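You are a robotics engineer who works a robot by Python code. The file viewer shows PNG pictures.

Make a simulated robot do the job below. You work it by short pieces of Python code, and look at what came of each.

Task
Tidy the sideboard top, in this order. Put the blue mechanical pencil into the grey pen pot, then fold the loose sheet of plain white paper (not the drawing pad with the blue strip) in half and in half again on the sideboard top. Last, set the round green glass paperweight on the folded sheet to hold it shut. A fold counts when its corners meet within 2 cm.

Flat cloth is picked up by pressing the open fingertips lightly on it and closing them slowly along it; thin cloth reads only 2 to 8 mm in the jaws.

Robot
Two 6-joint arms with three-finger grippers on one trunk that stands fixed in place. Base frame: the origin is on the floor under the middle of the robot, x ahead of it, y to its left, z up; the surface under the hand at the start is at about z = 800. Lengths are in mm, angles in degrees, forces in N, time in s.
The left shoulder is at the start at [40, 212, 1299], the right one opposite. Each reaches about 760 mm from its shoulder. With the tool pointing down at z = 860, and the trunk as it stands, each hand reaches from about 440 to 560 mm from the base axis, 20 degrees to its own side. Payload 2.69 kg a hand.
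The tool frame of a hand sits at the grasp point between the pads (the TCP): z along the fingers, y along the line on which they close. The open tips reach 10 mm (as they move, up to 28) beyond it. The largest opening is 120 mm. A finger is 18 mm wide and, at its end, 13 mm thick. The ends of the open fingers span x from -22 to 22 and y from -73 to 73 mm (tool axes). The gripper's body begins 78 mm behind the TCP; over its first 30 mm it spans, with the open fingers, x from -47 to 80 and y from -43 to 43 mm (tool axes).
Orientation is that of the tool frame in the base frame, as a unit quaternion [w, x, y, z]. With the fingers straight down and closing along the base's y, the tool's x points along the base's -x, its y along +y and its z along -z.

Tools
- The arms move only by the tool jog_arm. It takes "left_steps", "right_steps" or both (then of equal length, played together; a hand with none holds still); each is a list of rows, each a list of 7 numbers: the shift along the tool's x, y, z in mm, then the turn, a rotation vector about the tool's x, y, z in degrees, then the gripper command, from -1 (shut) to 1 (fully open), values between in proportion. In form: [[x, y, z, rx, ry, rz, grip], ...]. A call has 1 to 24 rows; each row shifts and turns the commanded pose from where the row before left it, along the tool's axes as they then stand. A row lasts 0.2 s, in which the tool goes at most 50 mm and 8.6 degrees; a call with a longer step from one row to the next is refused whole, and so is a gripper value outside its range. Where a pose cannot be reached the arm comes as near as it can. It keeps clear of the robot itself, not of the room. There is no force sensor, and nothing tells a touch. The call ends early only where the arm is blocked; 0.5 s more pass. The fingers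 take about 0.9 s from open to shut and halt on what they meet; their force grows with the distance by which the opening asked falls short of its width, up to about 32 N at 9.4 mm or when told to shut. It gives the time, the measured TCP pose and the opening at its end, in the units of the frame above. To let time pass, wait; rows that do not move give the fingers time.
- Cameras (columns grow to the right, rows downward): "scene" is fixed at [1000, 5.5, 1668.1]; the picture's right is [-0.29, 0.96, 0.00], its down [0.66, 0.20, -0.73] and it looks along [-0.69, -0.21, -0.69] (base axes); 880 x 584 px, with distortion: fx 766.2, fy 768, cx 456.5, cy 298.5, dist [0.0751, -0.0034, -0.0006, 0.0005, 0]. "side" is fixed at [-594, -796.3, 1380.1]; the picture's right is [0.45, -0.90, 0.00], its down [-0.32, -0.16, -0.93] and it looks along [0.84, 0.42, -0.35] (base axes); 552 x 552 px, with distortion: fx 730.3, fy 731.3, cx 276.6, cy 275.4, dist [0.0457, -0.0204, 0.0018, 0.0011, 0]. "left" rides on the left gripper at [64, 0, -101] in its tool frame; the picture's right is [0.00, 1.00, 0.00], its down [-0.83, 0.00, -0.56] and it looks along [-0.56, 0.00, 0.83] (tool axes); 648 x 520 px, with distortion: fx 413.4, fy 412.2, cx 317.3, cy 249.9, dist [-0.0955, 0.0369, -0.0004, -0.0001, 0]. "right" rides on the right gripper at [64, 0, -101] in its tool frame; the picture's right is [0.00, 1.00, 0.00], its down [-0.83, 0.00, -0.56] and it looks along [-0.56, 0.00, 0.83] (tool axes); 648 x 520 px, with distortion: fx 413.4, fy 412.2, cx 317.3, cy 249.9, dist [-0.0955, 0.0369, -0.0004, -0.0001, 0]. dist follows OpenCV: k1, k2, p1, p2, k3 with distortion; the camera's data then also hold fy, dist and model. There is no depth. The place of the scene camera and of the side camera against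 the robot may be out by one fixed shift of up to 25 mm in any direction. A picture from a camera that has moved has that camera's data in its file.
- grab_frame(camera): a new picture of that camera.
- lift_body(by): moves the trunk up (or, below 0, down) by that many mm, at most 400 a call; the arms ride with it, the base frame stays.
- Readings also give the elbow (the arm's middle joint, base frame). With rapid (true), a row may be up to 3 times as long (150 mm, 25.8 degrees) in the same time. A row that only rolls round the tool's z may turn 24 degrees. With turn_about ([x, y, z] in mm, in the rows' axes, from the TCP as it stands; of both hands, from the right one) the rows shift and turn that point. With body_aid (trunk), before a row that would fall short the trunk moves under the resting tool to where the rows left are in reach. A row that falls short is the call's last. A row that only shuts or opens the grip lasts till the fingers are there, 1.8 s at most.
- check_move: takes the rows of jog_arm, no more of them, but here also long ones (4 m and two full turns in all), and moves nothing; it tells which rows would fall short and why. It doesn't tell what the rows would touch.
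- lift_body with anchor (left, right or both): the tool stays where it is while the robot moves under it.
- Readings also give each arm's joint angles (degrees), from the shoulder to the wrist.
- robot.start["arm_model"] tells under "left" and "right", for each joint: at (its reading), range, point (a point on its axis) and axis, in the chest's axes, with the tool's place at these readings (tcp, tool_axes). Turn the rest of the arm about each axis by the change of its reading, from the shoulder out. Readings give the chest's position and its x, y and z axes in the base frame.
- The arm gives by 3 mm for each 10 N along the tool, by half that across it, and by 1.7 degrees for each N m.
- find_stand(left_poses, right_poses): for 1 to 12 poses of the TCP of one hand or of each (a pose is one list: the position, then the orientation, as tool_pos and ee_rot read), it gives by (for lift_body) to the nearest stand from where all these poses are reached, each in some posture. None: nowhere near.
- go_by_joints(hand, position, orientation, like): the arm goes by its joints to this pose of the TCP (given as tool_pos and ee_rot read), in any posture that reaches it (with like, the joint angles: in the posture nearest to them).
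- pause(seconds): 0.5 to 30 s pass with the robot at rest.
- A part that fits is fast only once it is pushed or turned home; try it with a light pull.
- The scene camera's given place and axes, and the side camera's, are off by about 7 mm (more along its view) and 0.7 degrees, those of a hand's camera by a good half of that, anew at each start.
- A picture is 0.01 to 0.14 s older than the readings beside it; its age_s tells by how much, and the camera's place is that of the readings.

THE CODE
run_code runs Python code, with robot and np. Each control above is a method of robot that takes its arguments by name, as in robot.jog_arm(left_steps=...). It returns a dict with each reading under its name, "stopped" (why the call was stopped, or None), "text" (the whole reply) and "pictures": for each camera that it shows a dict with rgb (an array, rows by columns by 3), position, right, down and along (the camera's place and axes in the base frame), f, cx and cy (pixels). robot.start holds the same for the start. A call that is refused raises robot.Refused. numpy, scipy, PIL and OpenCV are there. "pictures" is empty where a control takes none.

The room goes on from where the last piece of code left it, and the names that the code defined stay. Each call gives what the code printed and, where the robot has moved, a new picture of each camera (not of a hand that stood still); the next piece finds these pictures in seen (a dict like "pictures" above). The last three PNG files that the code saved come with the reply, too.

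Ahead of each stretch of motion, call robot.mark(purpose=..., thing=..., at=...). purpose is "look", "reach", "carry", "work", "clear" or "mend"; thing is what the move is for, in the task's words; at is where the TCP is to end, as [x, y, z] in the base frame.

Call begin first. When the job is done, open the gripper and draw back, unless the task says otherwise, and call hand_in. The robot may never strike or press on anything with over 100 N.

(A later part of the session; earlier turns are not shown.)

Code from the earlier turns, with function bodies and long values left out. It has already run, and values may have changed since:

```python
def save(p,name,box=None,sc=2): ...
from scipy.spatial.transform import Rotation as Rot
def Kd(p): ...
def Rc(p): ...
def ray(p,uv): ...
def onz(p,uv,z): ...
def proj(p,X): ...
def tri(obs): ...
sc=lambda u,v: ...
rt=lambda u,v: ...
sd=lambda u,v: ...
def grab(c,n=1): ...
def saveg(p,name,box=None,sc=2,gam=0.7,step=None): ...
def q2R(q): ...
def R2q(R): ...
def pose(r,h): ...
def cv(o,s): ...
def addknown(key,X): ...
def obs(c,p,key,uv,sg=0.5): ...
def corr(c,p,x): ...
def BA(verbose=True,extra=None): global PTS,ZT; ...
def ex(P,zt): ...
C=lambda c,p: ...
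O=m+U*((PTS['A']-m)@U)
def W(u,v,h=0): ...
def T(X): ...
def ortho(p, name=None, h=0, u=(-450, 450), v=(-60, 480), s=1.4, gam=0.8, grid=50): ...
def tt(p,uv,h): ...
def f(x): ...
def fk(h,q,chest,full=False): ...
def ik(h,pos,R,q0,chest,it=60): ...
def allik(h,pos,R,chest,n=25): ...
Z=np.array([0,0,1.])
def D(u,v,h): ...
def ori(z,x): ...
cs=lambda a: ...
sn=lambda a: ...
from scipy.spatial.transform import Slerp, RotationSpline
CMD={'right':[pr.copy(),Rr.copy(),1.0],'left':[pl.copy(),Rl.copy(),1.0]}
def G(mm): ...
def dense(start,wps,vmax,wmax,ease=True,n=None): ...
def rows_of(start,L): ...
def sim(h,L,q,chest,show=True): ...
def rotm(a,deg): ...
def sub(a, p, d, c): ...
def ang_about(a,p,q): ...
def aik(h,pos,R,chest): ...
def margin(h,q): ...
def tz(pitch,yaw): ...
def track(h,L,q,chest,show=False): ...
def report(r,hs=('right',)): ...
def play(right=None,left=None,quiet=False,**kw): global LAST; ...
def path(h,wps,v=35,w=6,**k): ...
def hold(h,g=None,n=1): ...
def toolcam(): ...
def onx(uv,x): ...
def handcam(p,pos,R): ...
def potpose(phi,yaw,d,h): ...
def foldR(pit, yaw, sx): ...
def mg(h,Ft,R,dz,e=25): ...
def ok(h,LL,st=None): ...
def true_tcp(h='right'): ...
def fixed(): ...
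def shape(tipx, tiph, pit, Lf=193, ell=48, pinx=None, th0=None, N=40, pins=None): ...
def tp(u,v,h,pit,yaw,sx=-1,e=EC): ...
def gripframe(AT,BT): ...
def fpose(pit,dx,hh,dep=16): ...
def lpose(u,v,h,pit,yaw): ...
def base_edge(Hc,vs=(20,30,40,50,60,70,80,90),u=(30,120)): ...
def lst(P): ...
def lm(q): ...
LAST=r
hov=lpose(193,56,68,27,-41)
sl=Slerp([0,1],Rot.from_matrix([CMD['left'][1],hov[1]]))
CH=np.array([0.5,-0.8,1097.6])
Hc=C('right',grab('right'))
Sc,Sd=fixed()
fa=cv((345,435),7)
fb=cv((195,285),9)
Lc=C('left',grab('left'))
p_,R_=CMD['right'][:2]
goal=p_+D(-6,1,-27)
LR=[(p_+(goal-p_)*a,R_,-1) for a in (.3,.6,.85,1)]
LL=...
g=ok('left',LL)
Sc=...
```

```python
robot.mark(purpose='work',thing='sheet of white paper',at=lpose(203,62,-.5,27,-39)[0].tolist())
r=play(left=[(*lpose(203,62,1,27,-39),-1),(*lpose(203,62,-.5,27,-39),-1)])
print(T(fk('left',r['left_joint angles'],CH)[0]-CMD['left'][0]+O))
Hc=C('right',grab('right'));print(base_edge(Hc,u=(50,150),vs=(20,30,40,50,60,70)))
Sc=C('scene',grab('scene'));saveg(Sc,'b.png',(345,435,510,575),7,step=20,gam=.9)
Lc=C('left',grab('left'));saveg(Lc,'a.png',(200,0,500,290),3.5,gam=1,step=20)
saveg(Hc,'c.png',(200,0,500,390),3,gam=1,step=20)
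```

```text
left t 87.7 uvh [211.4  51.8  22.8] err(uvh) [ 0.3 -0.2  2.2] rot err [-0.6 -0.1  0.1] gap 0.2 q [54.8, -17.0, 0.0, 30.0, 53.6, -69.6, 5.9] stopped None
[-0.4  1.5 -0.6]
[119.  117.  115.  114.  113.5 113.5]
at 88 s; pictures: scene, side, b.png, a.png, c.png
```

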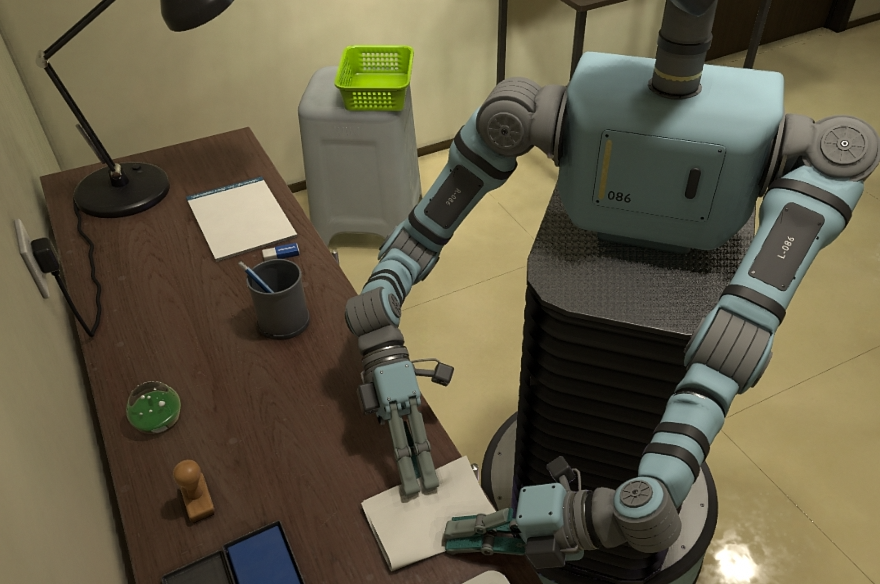

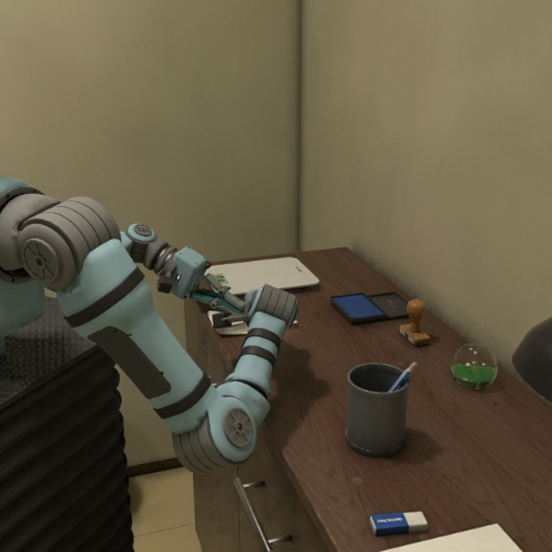

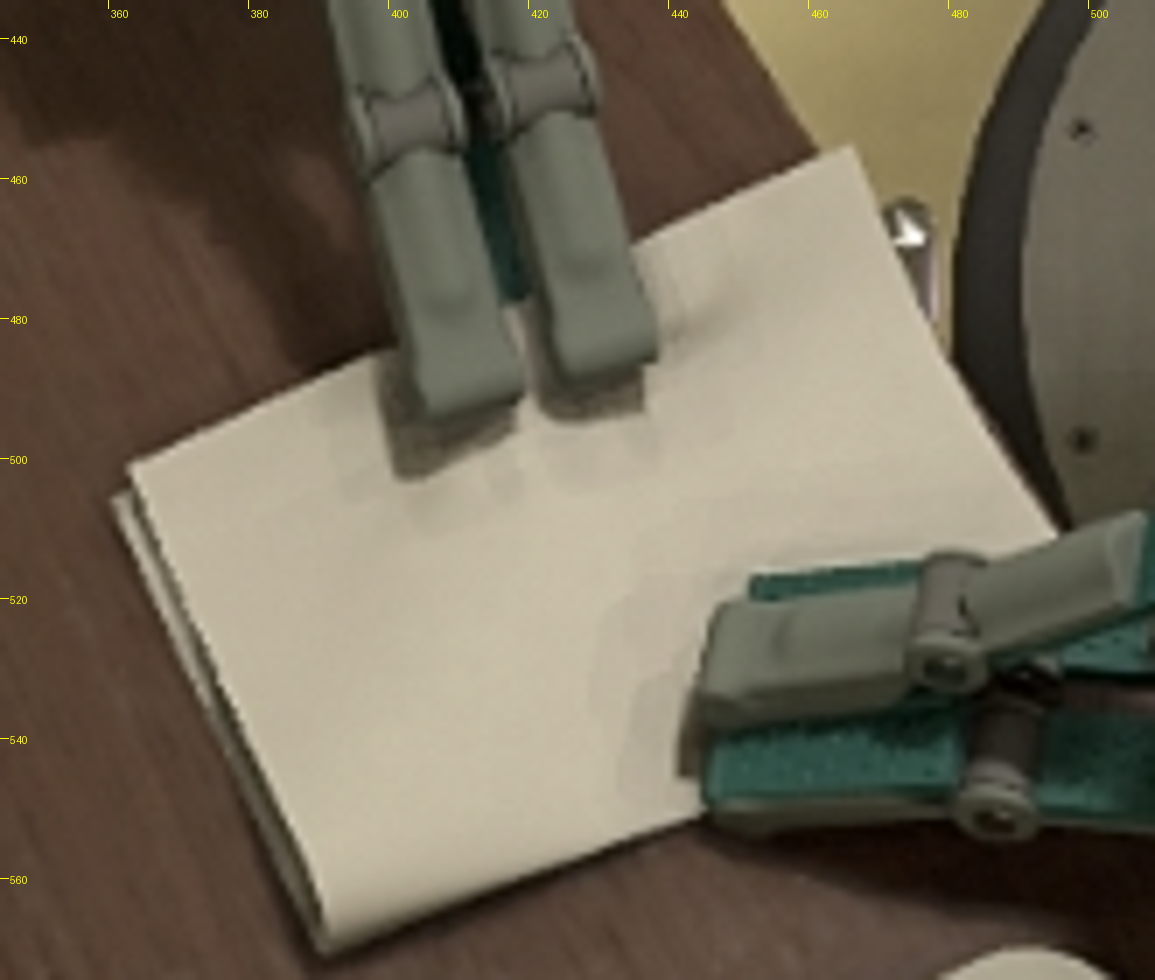

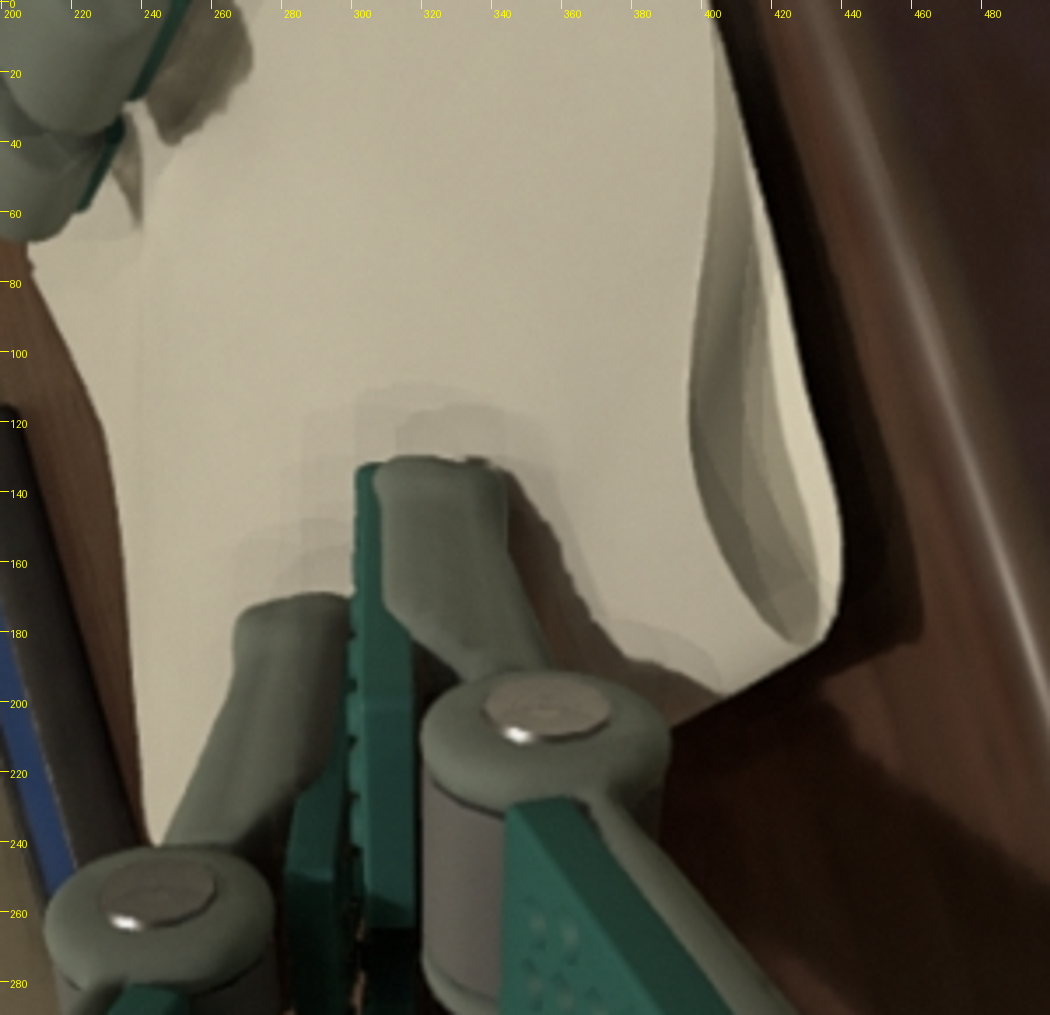

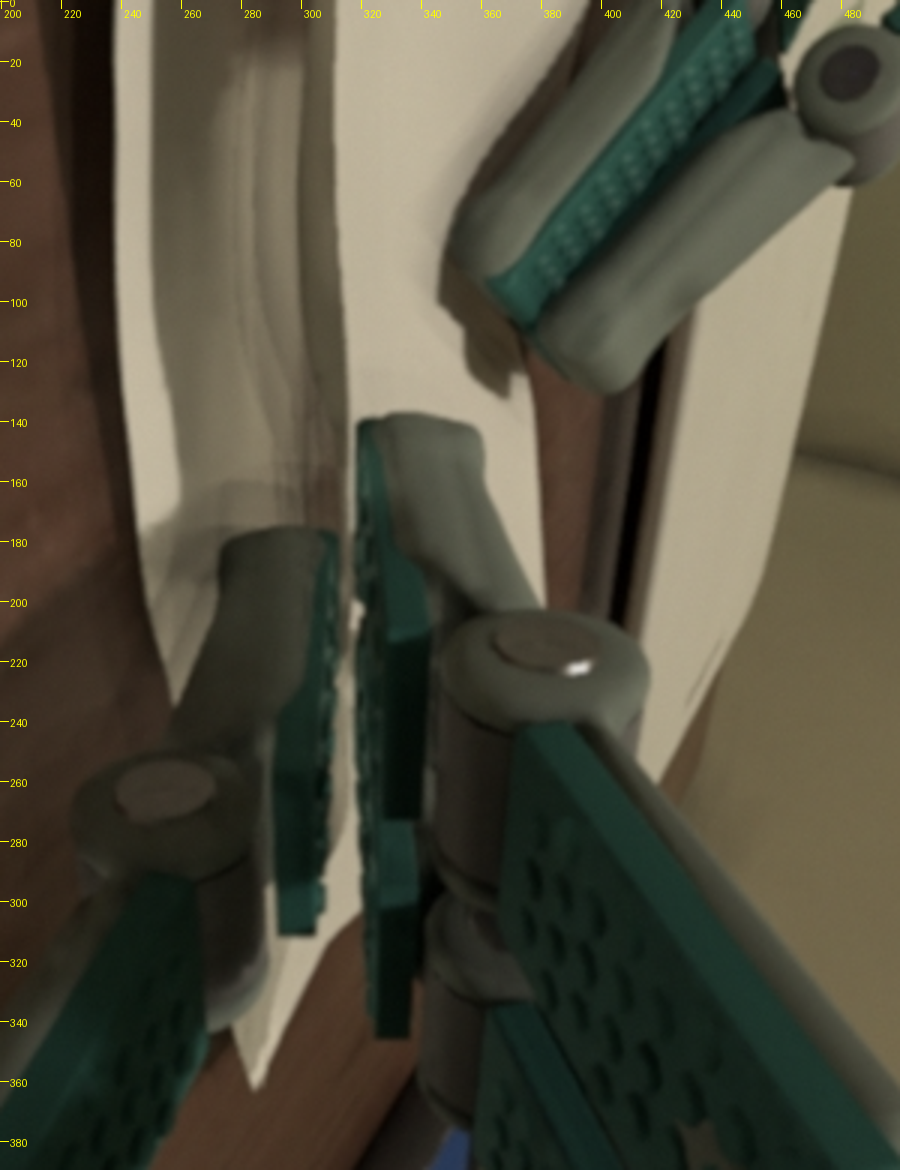

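```python
p_,R_=CMD['right'][:2]
L=[(p_+D(-1,0,2),R_,G(8)),(p_+D(-3,0,5),R_,G(14)),(p_+D(-10,0,6),R_,G(14)),(p_+D(-24,0,7),R_,G(14)),(p_+D(-38,0,12),R_,G(14)),(p_+D(-46,0,22),R_,G(14))]
robot.mark(purpose='clear',thing='sheet of white paper',at=L[-1][0].tolist())
r=play(L)
Sc=C('scene',grab('scene'));saveg(Sc,'b.png',(345,435,510,575),7,step=20,gam=.9)
```

```text
right t 90.6 uvh [61.3 72.3 52. ] err(uvh) [0.3 1.3 0.6] rot err [0.1 0.  0.1] gap 14.2 q [-2.3, 48.7, 0.0, 118.0, 68.7, -46.9, 67.8] stopped None
at 91 s; pictures: scene, right, side, b.png
```

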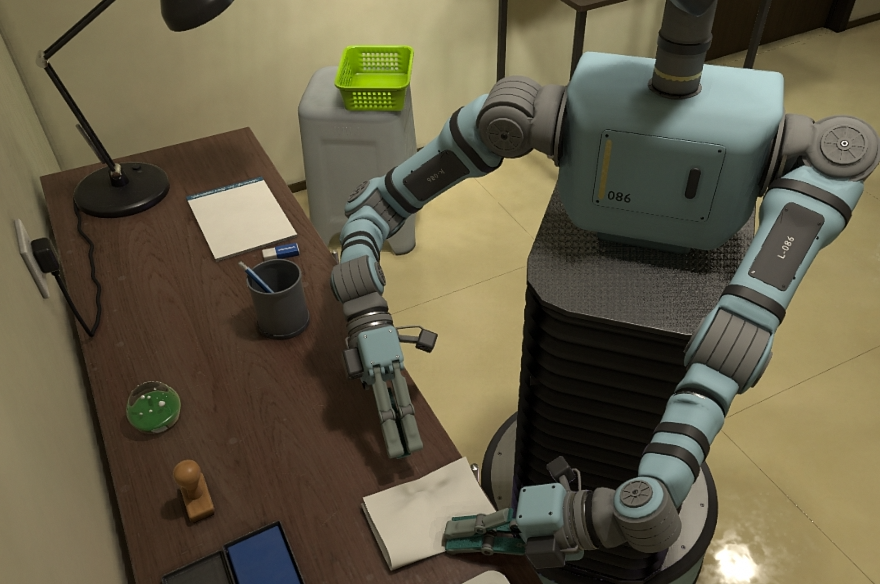

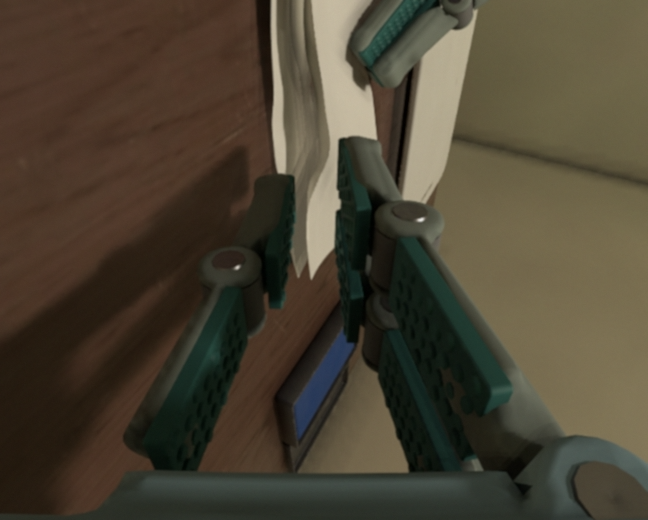

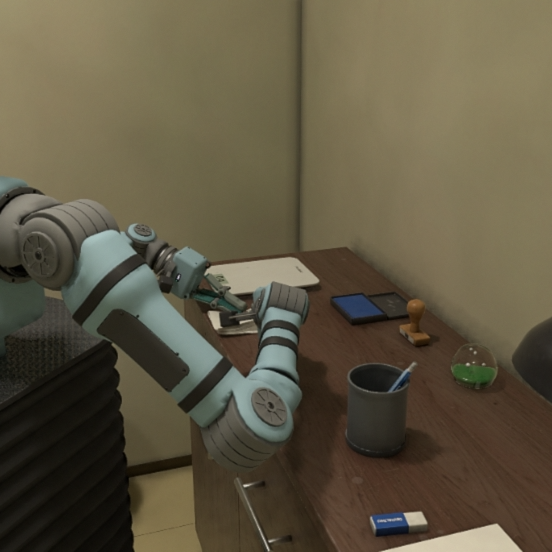

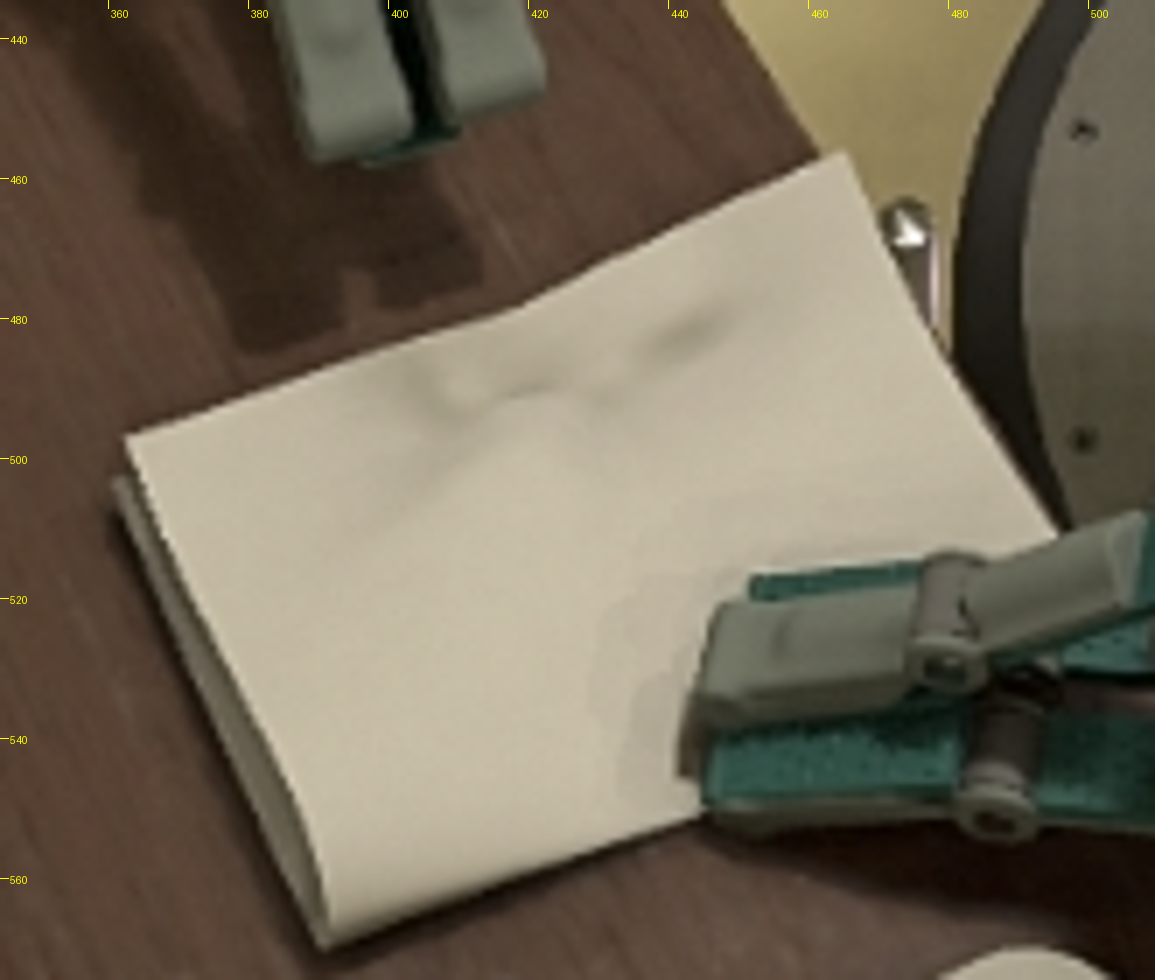

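```python
Sc,Sd=fixed();Hc=C('right',grab('right'));Lc=C('left',grab('left'))
fa=cv((345,435),7)
print('A',T(tri([(Sc,fa(125,436)),(Hc,(311,280))])[0]),'D',T(tri([(Sc,fa(113,480)),(Hc,(298,278))])[0]))
print('crease far',[tt(Sc,fa(325,950),h) for h in (3,7)],'mid',[tt(Sc,fa(700,815),h) for h in (3,7)],'near',[tt(Lc,(438,172),h) for h in (3,7,10)])
def cpose(u,v,h,pit,yaw):
    R=foldR(pit,yaw,-1);c=np.array([0,10.5,20.]);return (W(u,v,h+3)-R@c,R)
q=LAST['right_joint angles']
for pit in (45,52,60):
    hov=cpose(205,124,30,pit,90);a=cpose(211,124,2.5,pit,90)
    sl=Slerp([0,1],Rot.from_matrix([CMD['right'][1],foldR(pit,80,-1)]))
    L=path('right',[(W(110,100,100),sl(.5).as_matrix(),G(0)),(*hov,-1),(*a,-1)],v=30,w=8.3)
    q2,o=track('right',L,q,CH);print(pit,len(L),q2,o[:,7].min(),o[:,8].max(),[np.round(T(O+R[:,2]*10)).tolist() for p,R,g in L[::4]])
    b=cpose(150,40,3.5,pit,128)
    q3,o=track('right',dense(L[-1],[b],10,4),q2,CH);print('   drag',q3,o[:,7].min(),o[:,8].max(),T(fk('right',q3,CH,True)[2][2][0]))
```

```text
A [107.9 146.6  22.6] D [109.4 150.6  13.7]
crease far [array([204.1, 151.3,   3. ]), array([206.1, 152. ,   7. ])] mid [array([212.3,  83.9,   3. ]), array([214.4,  84.9,   7. ])] near [array([209. ,  13.5,   3. ]), array([209.8,   8.7,   7. ]), array([210.4,   5.2,  10. ])]
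45 25 [  39.8   13.4    0.    76.7   43.6  -84.3 -132.1] 24.09359544856602 9.226129302337426 [[9.0, 1.0, -5.0], [9.0, 1.0, -5.0], [8.0, 0.0, -6.0], [8.0, -0.0, -6.0], [8.0, -0.0, -7.0], [7.0, -0.0, -7.0], [7.0, -0.0, -7.0]]
   drag [  39.    18.2    0.    76.8   63.3 -106.7 -159.1] 8.326985693440207 2.6917045036572063 [-118.9  -36.4  101.6]
52 25 [  44.4   10.5    0.    73.2   35.9  -90.4 -131.4] 16.28872923393172 9.430012580482128 [[9.0, 1.0, -5.0], [9.0, 0.0, -5.0], [8.0, -1.0, -6.0], [7.0, -1.0, -7.0], [7.0, -1.0, -7.0], [6.0, -0.0, -8.0], [6.0, -0.0, -8.0]]
   drag [  40.7   15.1    0.    79.6   54.6 -111.4 -157.2] 3.583401907526593 2.569143659060785 [-101.8  -41.2  103.9]
60 25 [  49.9    7.1    0.    67.1   27.1  -95.6 -131.7] 8.7987556555276 10.140412219148857 [[9.0, 1.0, -5.0], [9.0, -0.0, -5.0], [8.0, -1.0, -6.0], [7.0, -2.0, -7.0], [6.0, -1.0, -8.0], [5.0, -1.0, -8.0], [5.0, -0.0, -9.0]]
   drag [  43.2   10.7    0.    80.5   42.3 -114.6 -154.5] -99.0 2.5461548814064088 [-77.8 -48.3 109.6]
at 91 s; pictures: none, as the robot has not moved
```

```python
pit=46
hov=cpose(202,124,28,pit,88);a=cpose(206,124,2.5,pit,88)
sl=Slerp([0,1],Rot.from_matrix([CMD['right'][1],foldR(pit,80,-1)]))
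L=path('right',[(W(115,105,92),sl(.5).as_matrix(),G(0)),(*hov,-1)],v=30,w=8.3)
L2=[(*cpose(203.5,124,17,pit,88),-1),(*cpose(205,124,9,pit,88),-1),(*cpose(206,124,4.5,pit,88),-1),(*a,-1)]
print(len(L));print(np.array([np.r_[T(p+R@np.array([90,0,-110])),T(p+R@np.array([0,0,23]))] for p,R,g in L[::3]]))
g=ok('right',L[1::2]+L[-1:]+L2);print(g)
camh=min(T(p+R@np.array([90,0,-110]))[2] for p,R,g_ in L)
if g[0] and camh>60:
    robot.mark(purpose='reach',thing='sheet of white paper',at=hov[0].tolist())
    r=play(L)
    robot.mark(purpose='work',thing='sheet of white paper',at=a[0].tolist())
    r=play(L2)
    Sc=C('scene',grab('scene'));saveg(Sc,'b.png',(345,435,510,584),7,step=20,gam=.9)
```

```text
24
[[-23.9 -30.6  98.7  83.   75.9  43.8]
 [-34.   -4.6  90.3  95.8  85.4  61.2]
 [-38.2  33.1  84.7 110.   93.9  72.6]
 [-33.4  77.1  84.7 125.2 101.4  77.8]
 [-17.6 122.5  89.6 141.8 107.6  77.1]
 [ 10.7 164.2  99.6 160.3 113.2  71.4]
 [ 50.  195.  113.8 180.7 118.5  60.3]
 [ 97.  210.  127.7 202.7 122.9  43.9]]
(True, 'every row is in reach')
right t 95.8 uvh [196.  126.5  52.3] err(uvh) [ 0.4  2.7 -0.4] rot err [-0.   0.1  0.2] gap 0.2 q [41.1, 14.4, 0.0, 80.4, 42.7, -88.2, -127.7] stopped None
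right t 96.8 uvh [199.4 125.1  27.9] err(uvh) [-0.2  1.3  0.7] rot err [0.1 0.1 0.1] gap 0.2 q [39.5, 13.4, 0.0, 77.4, 42.1, -84.4, -130.2] stopped None
at 97 s; pictures: scene, right, side, b.png
```

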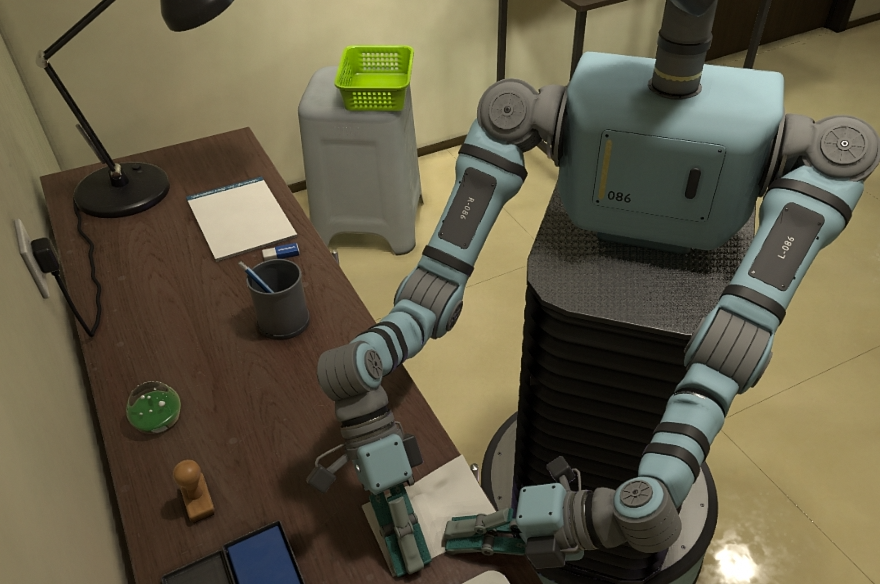

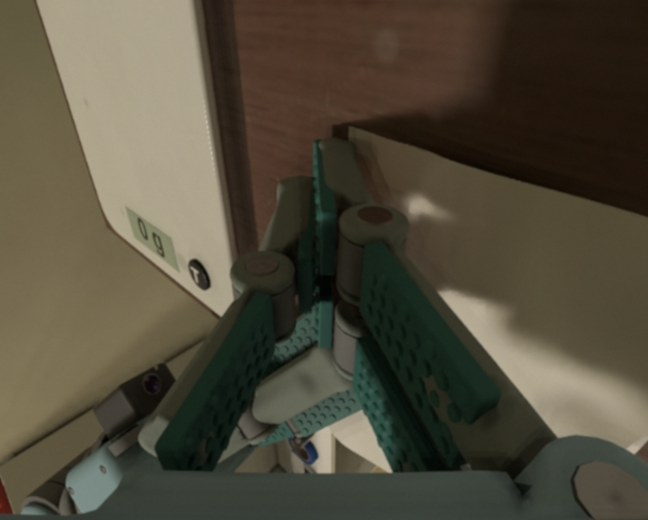

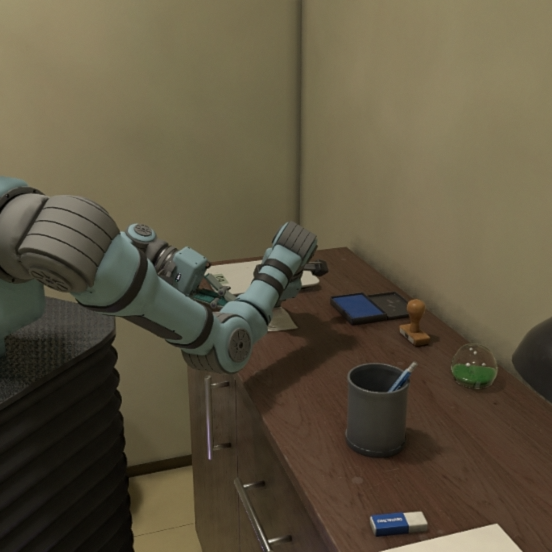

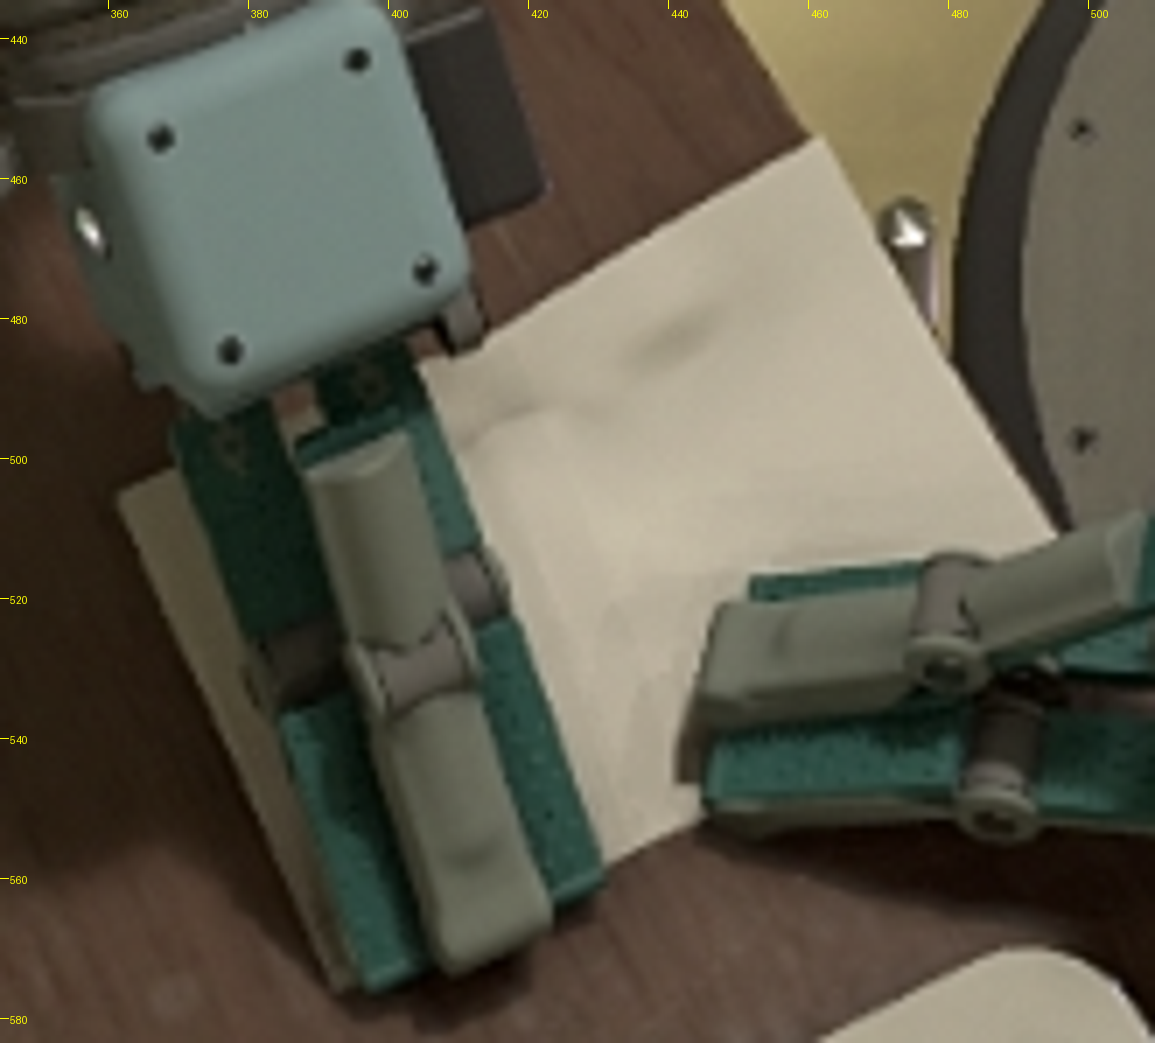

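```python
L=[(*lpose(203,62,4.2,27,-39),-1)]
L+=dense(L[-1],[lpose(203,-6,4.2,27,-46)],11,3,ease=False)
park=lpose(295,-65,55,36,-42)
L2=dense(L[-1],[lpose(213,-22,18,29,-46),park],28,5)
g=ok('left',L+L2);print(len(L),len(L2),g)
if g[0]:
    robot.mark(purpose='work',thing='sheet of white paper',at=L[-1][0].tolist())
    r=play(left=L)
    robot.mark(purpose='clear',thing='sheet of white paper',at=park[0].tolist())
    r=play(left=L2)
    Sc=C('scene',grab('scene'));saveg(Sc,'b.png',(345,435,520,584),7,step=20,gam=.9)
```

```text
8 6 (True, 'every row is in reach')
left t 98.9 uvh [212.5 -16.6  25.5] err(uvh) [ 0.2 -1.7  0.2] rot err [ 0.3 -0.3  0.3] gap 0.2 q [41.9, -13.2, 0.0, 57.6, 52.0, -89.0, 11.8] stopped None
left t 100.6 uvh [302.5 -71.9  78.4] err(uvh) [1.2 0.1 0.5] rot err [-0.2  0.2 -0.1] gap 0.2 q [47.6, -2.1, 0.0, 68.7, 54.2, -102.3, 23.8] stopped None
at 101 s; pictures: scene, left, side, b.png
```

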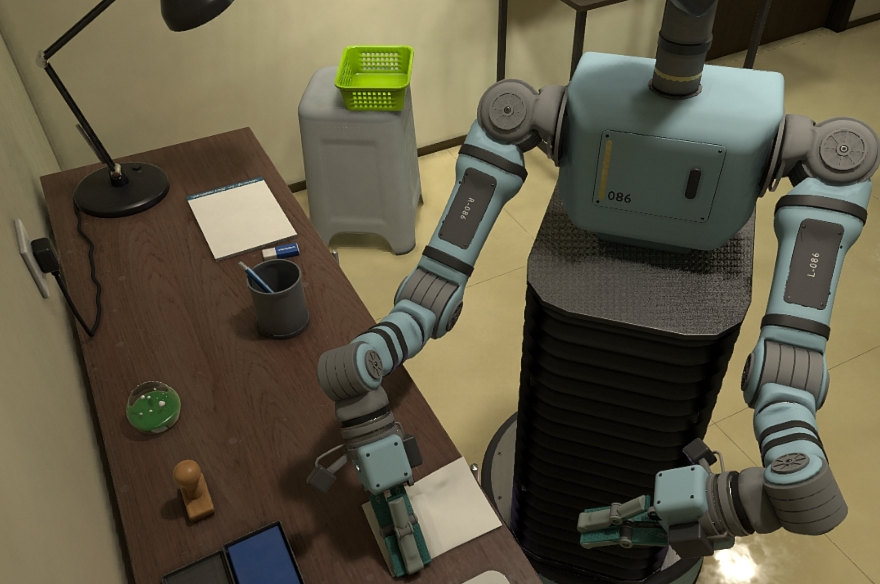

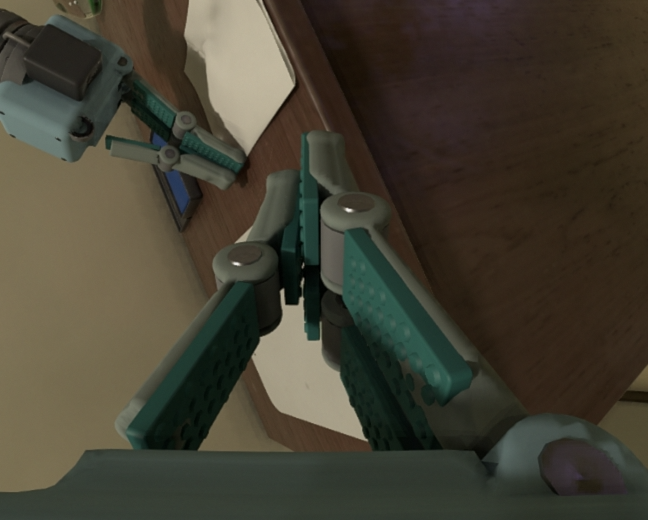

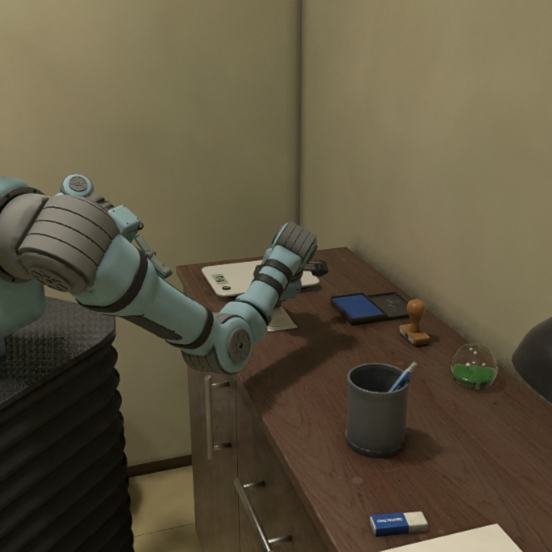

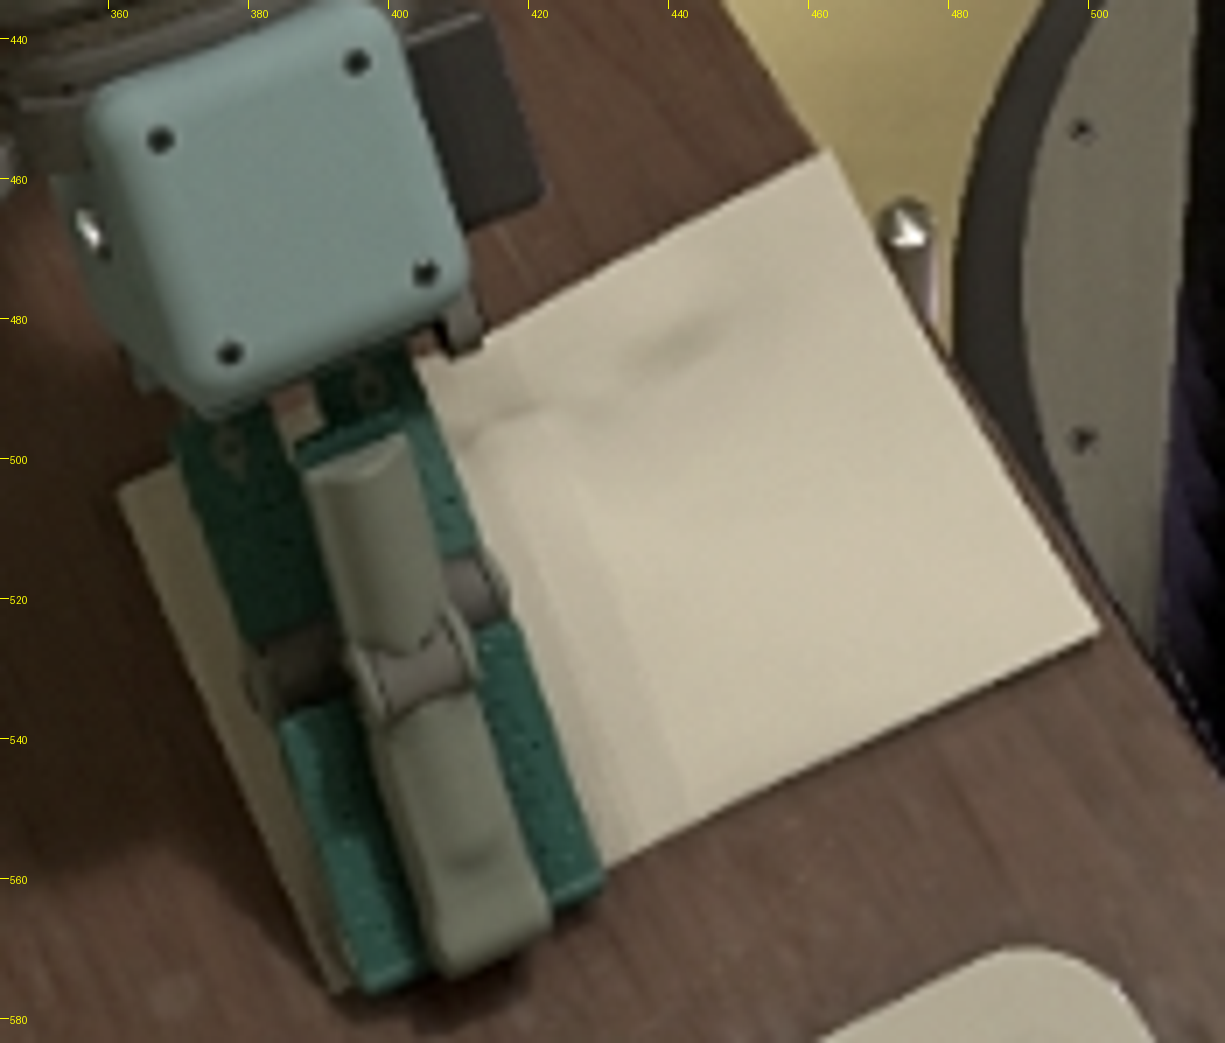

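```python
Sc,Sd=fixed();Lc=C('left',grab('left'));Hc=C('right',grab('right'))
fa=cv((345,435),7)
Kn=tri([(Sc,fa(1102,629)),(Lc,(297,84))]);print('crease near',T(Kn[0]),Kn[1])
Kf=tri([(Sc,fa(335,992)),(Hc,(349,126))]);print('crease far',T(Kf[0]),Kf[1],tt(Sc,fa(335,992),3))
print('B',[tt(Sc,fa(828,149),h) for h in (3,8)],'A',[tt(Sc,fa(116,492),h) for h in (3,8)])
saveg(Lc,'a.png',(160,0,340,200),5,gam=1,step=20)
CH0=np.array([0.9,-1.1,1297.4])
def rm(q): return min(q[1]+np.interp(q[0],[-40,-20,0,20,30,40,45,50,55,60,70],[3,3,4.5,8,12,15.3,17.3,19.2,20,21.2,22]),(q[3]-18)/4,margin('right',q))
for dz in (0,-50,-100):
  for yw_ in (35,40,45):
    row=[]
    for u in (0,20,40,60,80):
        m=[]
        for back in (0,25):
            R=foldR(30,yw_,-1);a=[q for q in aik('right',W(u,-16,4)-23*R[:,2]-back*tz(0,yw_),R,CH0+Z*dz) if q[1]<90]
            m.append(np.round(a[0][[0,1,3,5]]).tolist() if a else None)
        row.append(m[1])
    print(dz,yw_,row)
for u,yw_ in ((20,38),(35,38),(50,38),(50,42)):
    R=foldR(30,yw_,-1);pp=W(u,-16,4)-23*R[:,2]
    print(u,yw_,robot.find_stand(right_poses=[lst((pp,R)),lst((pp-25*tz(0,yw_)+Z*10,R))])['text'][:80])
```

```text
crease near [215.    4.5   2.7] [0.7, 0.7]
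crease far [209.3 151.2  -1. ] [1.1, 1.1] [211.7 152.9   3. ]
B [array([101. ,  -0.9,   3. ]), array([104.2,   0.8,   8. ])] A [array([105.5, 149. ,   3. ]), array([108.7, 149.8,   8. ])]
0 35 [[-35.0, -4.0, 102.0, 11.0], [-33.0, -7.0, 101.0, 11.0], [-30.0, -10.0, 99.0, 12.0], [-28.0, -12.0, 98.0, 12.0], [-25.0, -15.0, 96.0, 13.0]]
0 40 [[-36.0, 0.0, 102.0, 8.0], [-33.0, -3.0, 101.0, 9.0], [-31.0, -6.0, 100.0, 10.0], [-28.0, -8.0, 99.0, 11.0], [-26.0, -11.0, 97.0, 12.0]]
0 45 [[-36.0, 5.0, 102.0, -6.0], [-33.0, 2.0, 102.0, -8.0], [-31.0, -1.0, 101.0, -10.0], [-28.0, -4.0, 99.0, -11.0], [-26.0, -7.0, 98.0, -12.0]]
-50 35 [[-39.0, -5.0, 116.0, 18.0], [-37.0, -9.0, 115.0, 19.0], [-34.0, -12.0, 114.0, 20.0], [-32.0, -16.0, 112.0, 20.0], [-29.0, -19.0, 110.0, 20.0]]
-50 40 [[-40.0, 0.0, 117.0, -18.0], [-37.0, -3.0, 116.0, -19.0], [-34.0, -7.0, 115.0, -20.0], [-32.0, -11.0, 113.0, -21.0], [-29.0, -14.0, 111.0, -21.0]]
-50 45 [[-40.0, 6.0, 116.0, -17.0], [-37.0, 2.0, 116.0, -19.0], [-35.0, -2.0, 115.0, -20.0], [-32.0, -5.0, 114.0, -22.0], [-29.0, -9.0, 112.0, -23.0]]
-100 35 [[-42.0, -7.0, 129.0, -28.0], [-39.0, -11.0, 128.0, -29.0], [-36.0, -16.0, 126.0, -29.0], [-34.0, -20.0, 125.0, -29.0], None]
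-100 40 [[-42.0, 0.0, 130.0, -28.0], [-39.0, -4.0, 129.0, -29.0], [-37.0, -9.0, 127.0, -31.0], [-34.0, -14.0, 126.0, -31.0], [-31.0, -18.0, 124.0, -32.0]]
-100 45 [[-43.0, 8.0, 129.0, -27.0], [-40.0, 3.0, 129.0, -29.0], [-36.0, -2.0, 128.0, -31.0], [-34.0, -7.0, 126.0, -33.0], [-31.0, -11.0, 125.0, -34.0]]
20 38 by: 100.0
35 38 by: 200.0
50 38 by: None
50 42 by: 200.0
at 101 s; pictures: scene, side, a.png
```

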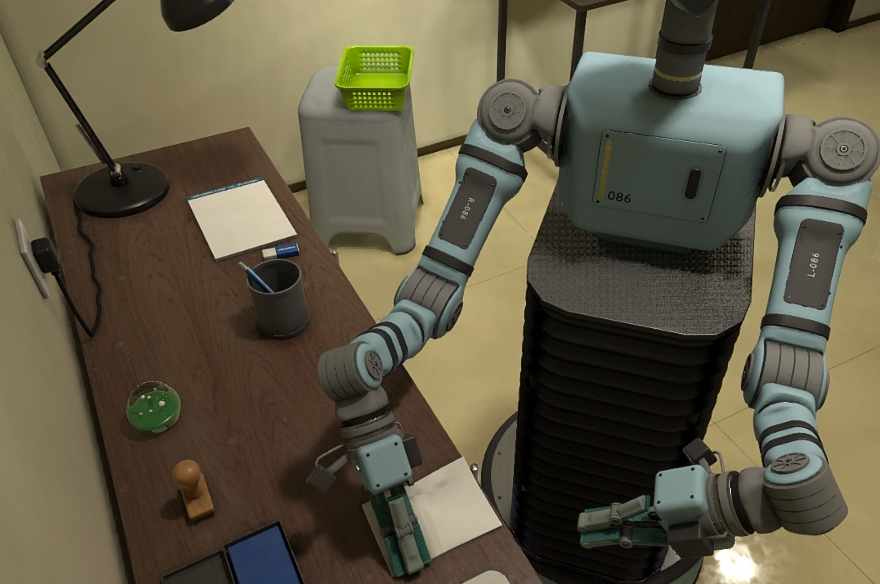

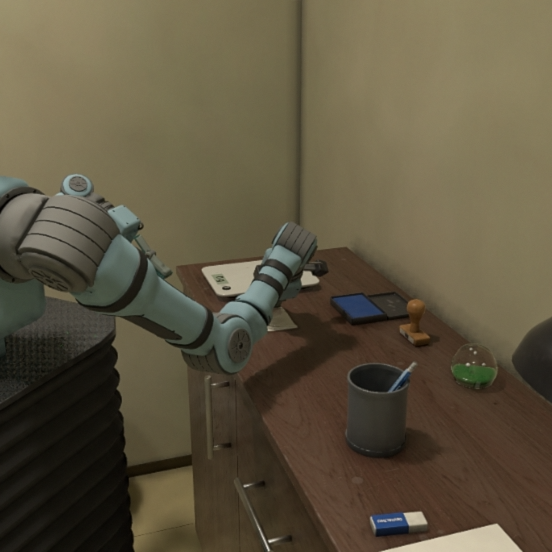

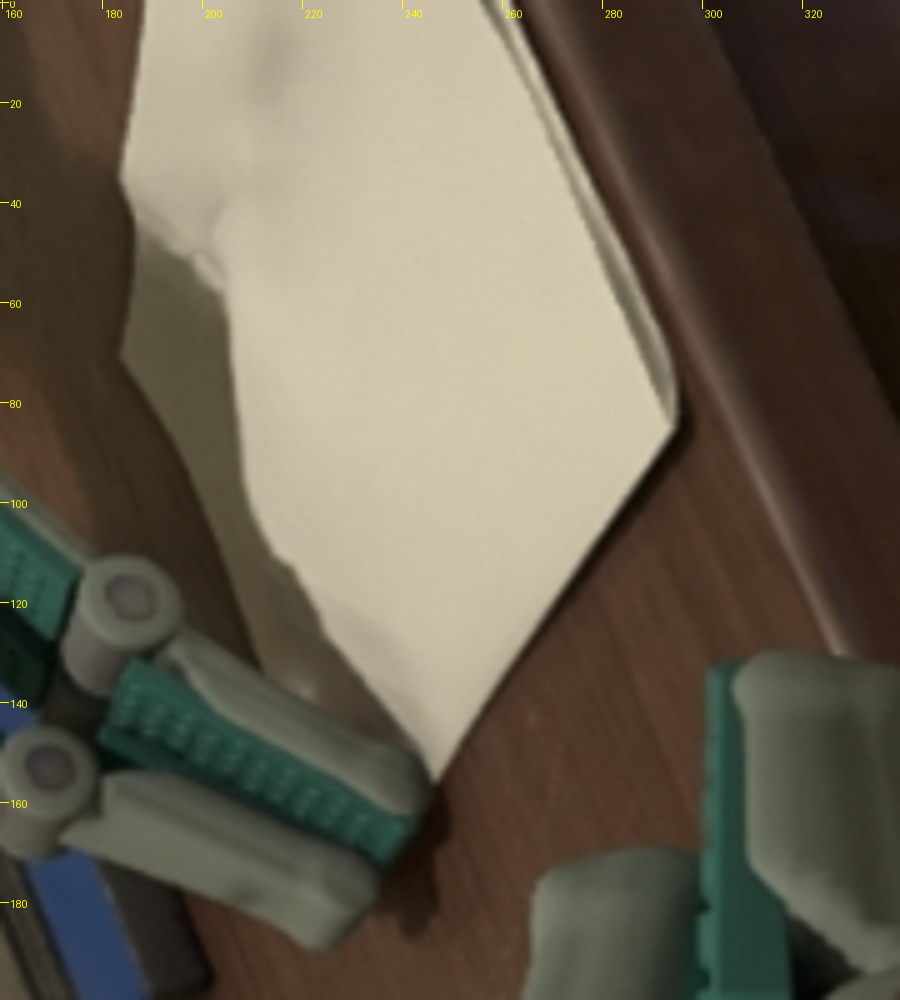

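```python
Q0=np.array([206,124.]);Q1=np.array([122.5,30.8]);dy=41.5
L=[]
for fr,ft in ((.08,0),(.22,.005),(.38,.02),(.54,.05),(.68,.10),(.8,.18),(.9,.29),(.96,.42),(1,.56),(1,.7),(1,.83),(1,.94),(1,1)):
    Q=Q0+(Q1-Q0)*ft;L.append((*cpose(Q[0],Q[1],2.5,46-3*ft,88+dy*fr),-1))
q2,o=track('right',L,LAST['right_joint angles'],CH);g=ok('right',L);print(q2,o[:,7].min(),g,T(fk('right',q2,CH,True)[2][2][0]),T(fk('right',q2,CH,True)[2][4][0]))
if g[0]:
    robot.mark(purpose='work',thing='sheet of white paper',at=L[-1][0].tolist())
    r=play(L)
    Sc=C('scene',grab('scene'));ortho(Sc,'a.png',h=3,u=(-80,240),v=(-100,180),s=3.5,grid=20)
```

```text
[  34.2   22.7    0.    82.    70.6 -106.5 -158.5] 0.17312312084277437 (True, 'every row is in reach') [-149.4  -36.6   92.5] [ -7.6 138.1 177.1]
right t 103.7 uvh [118.7  38.5  27.3] err(uvh) [1.9 3.  0.5] rot err [ 0.1  0.1 -0. ] gap 0.2 q [34.9, 22.5, 0.0, 80.1, 70.0, -106.2, -159.8] stopped None
at 104 s; pictures: scene, right, side, a.png
```

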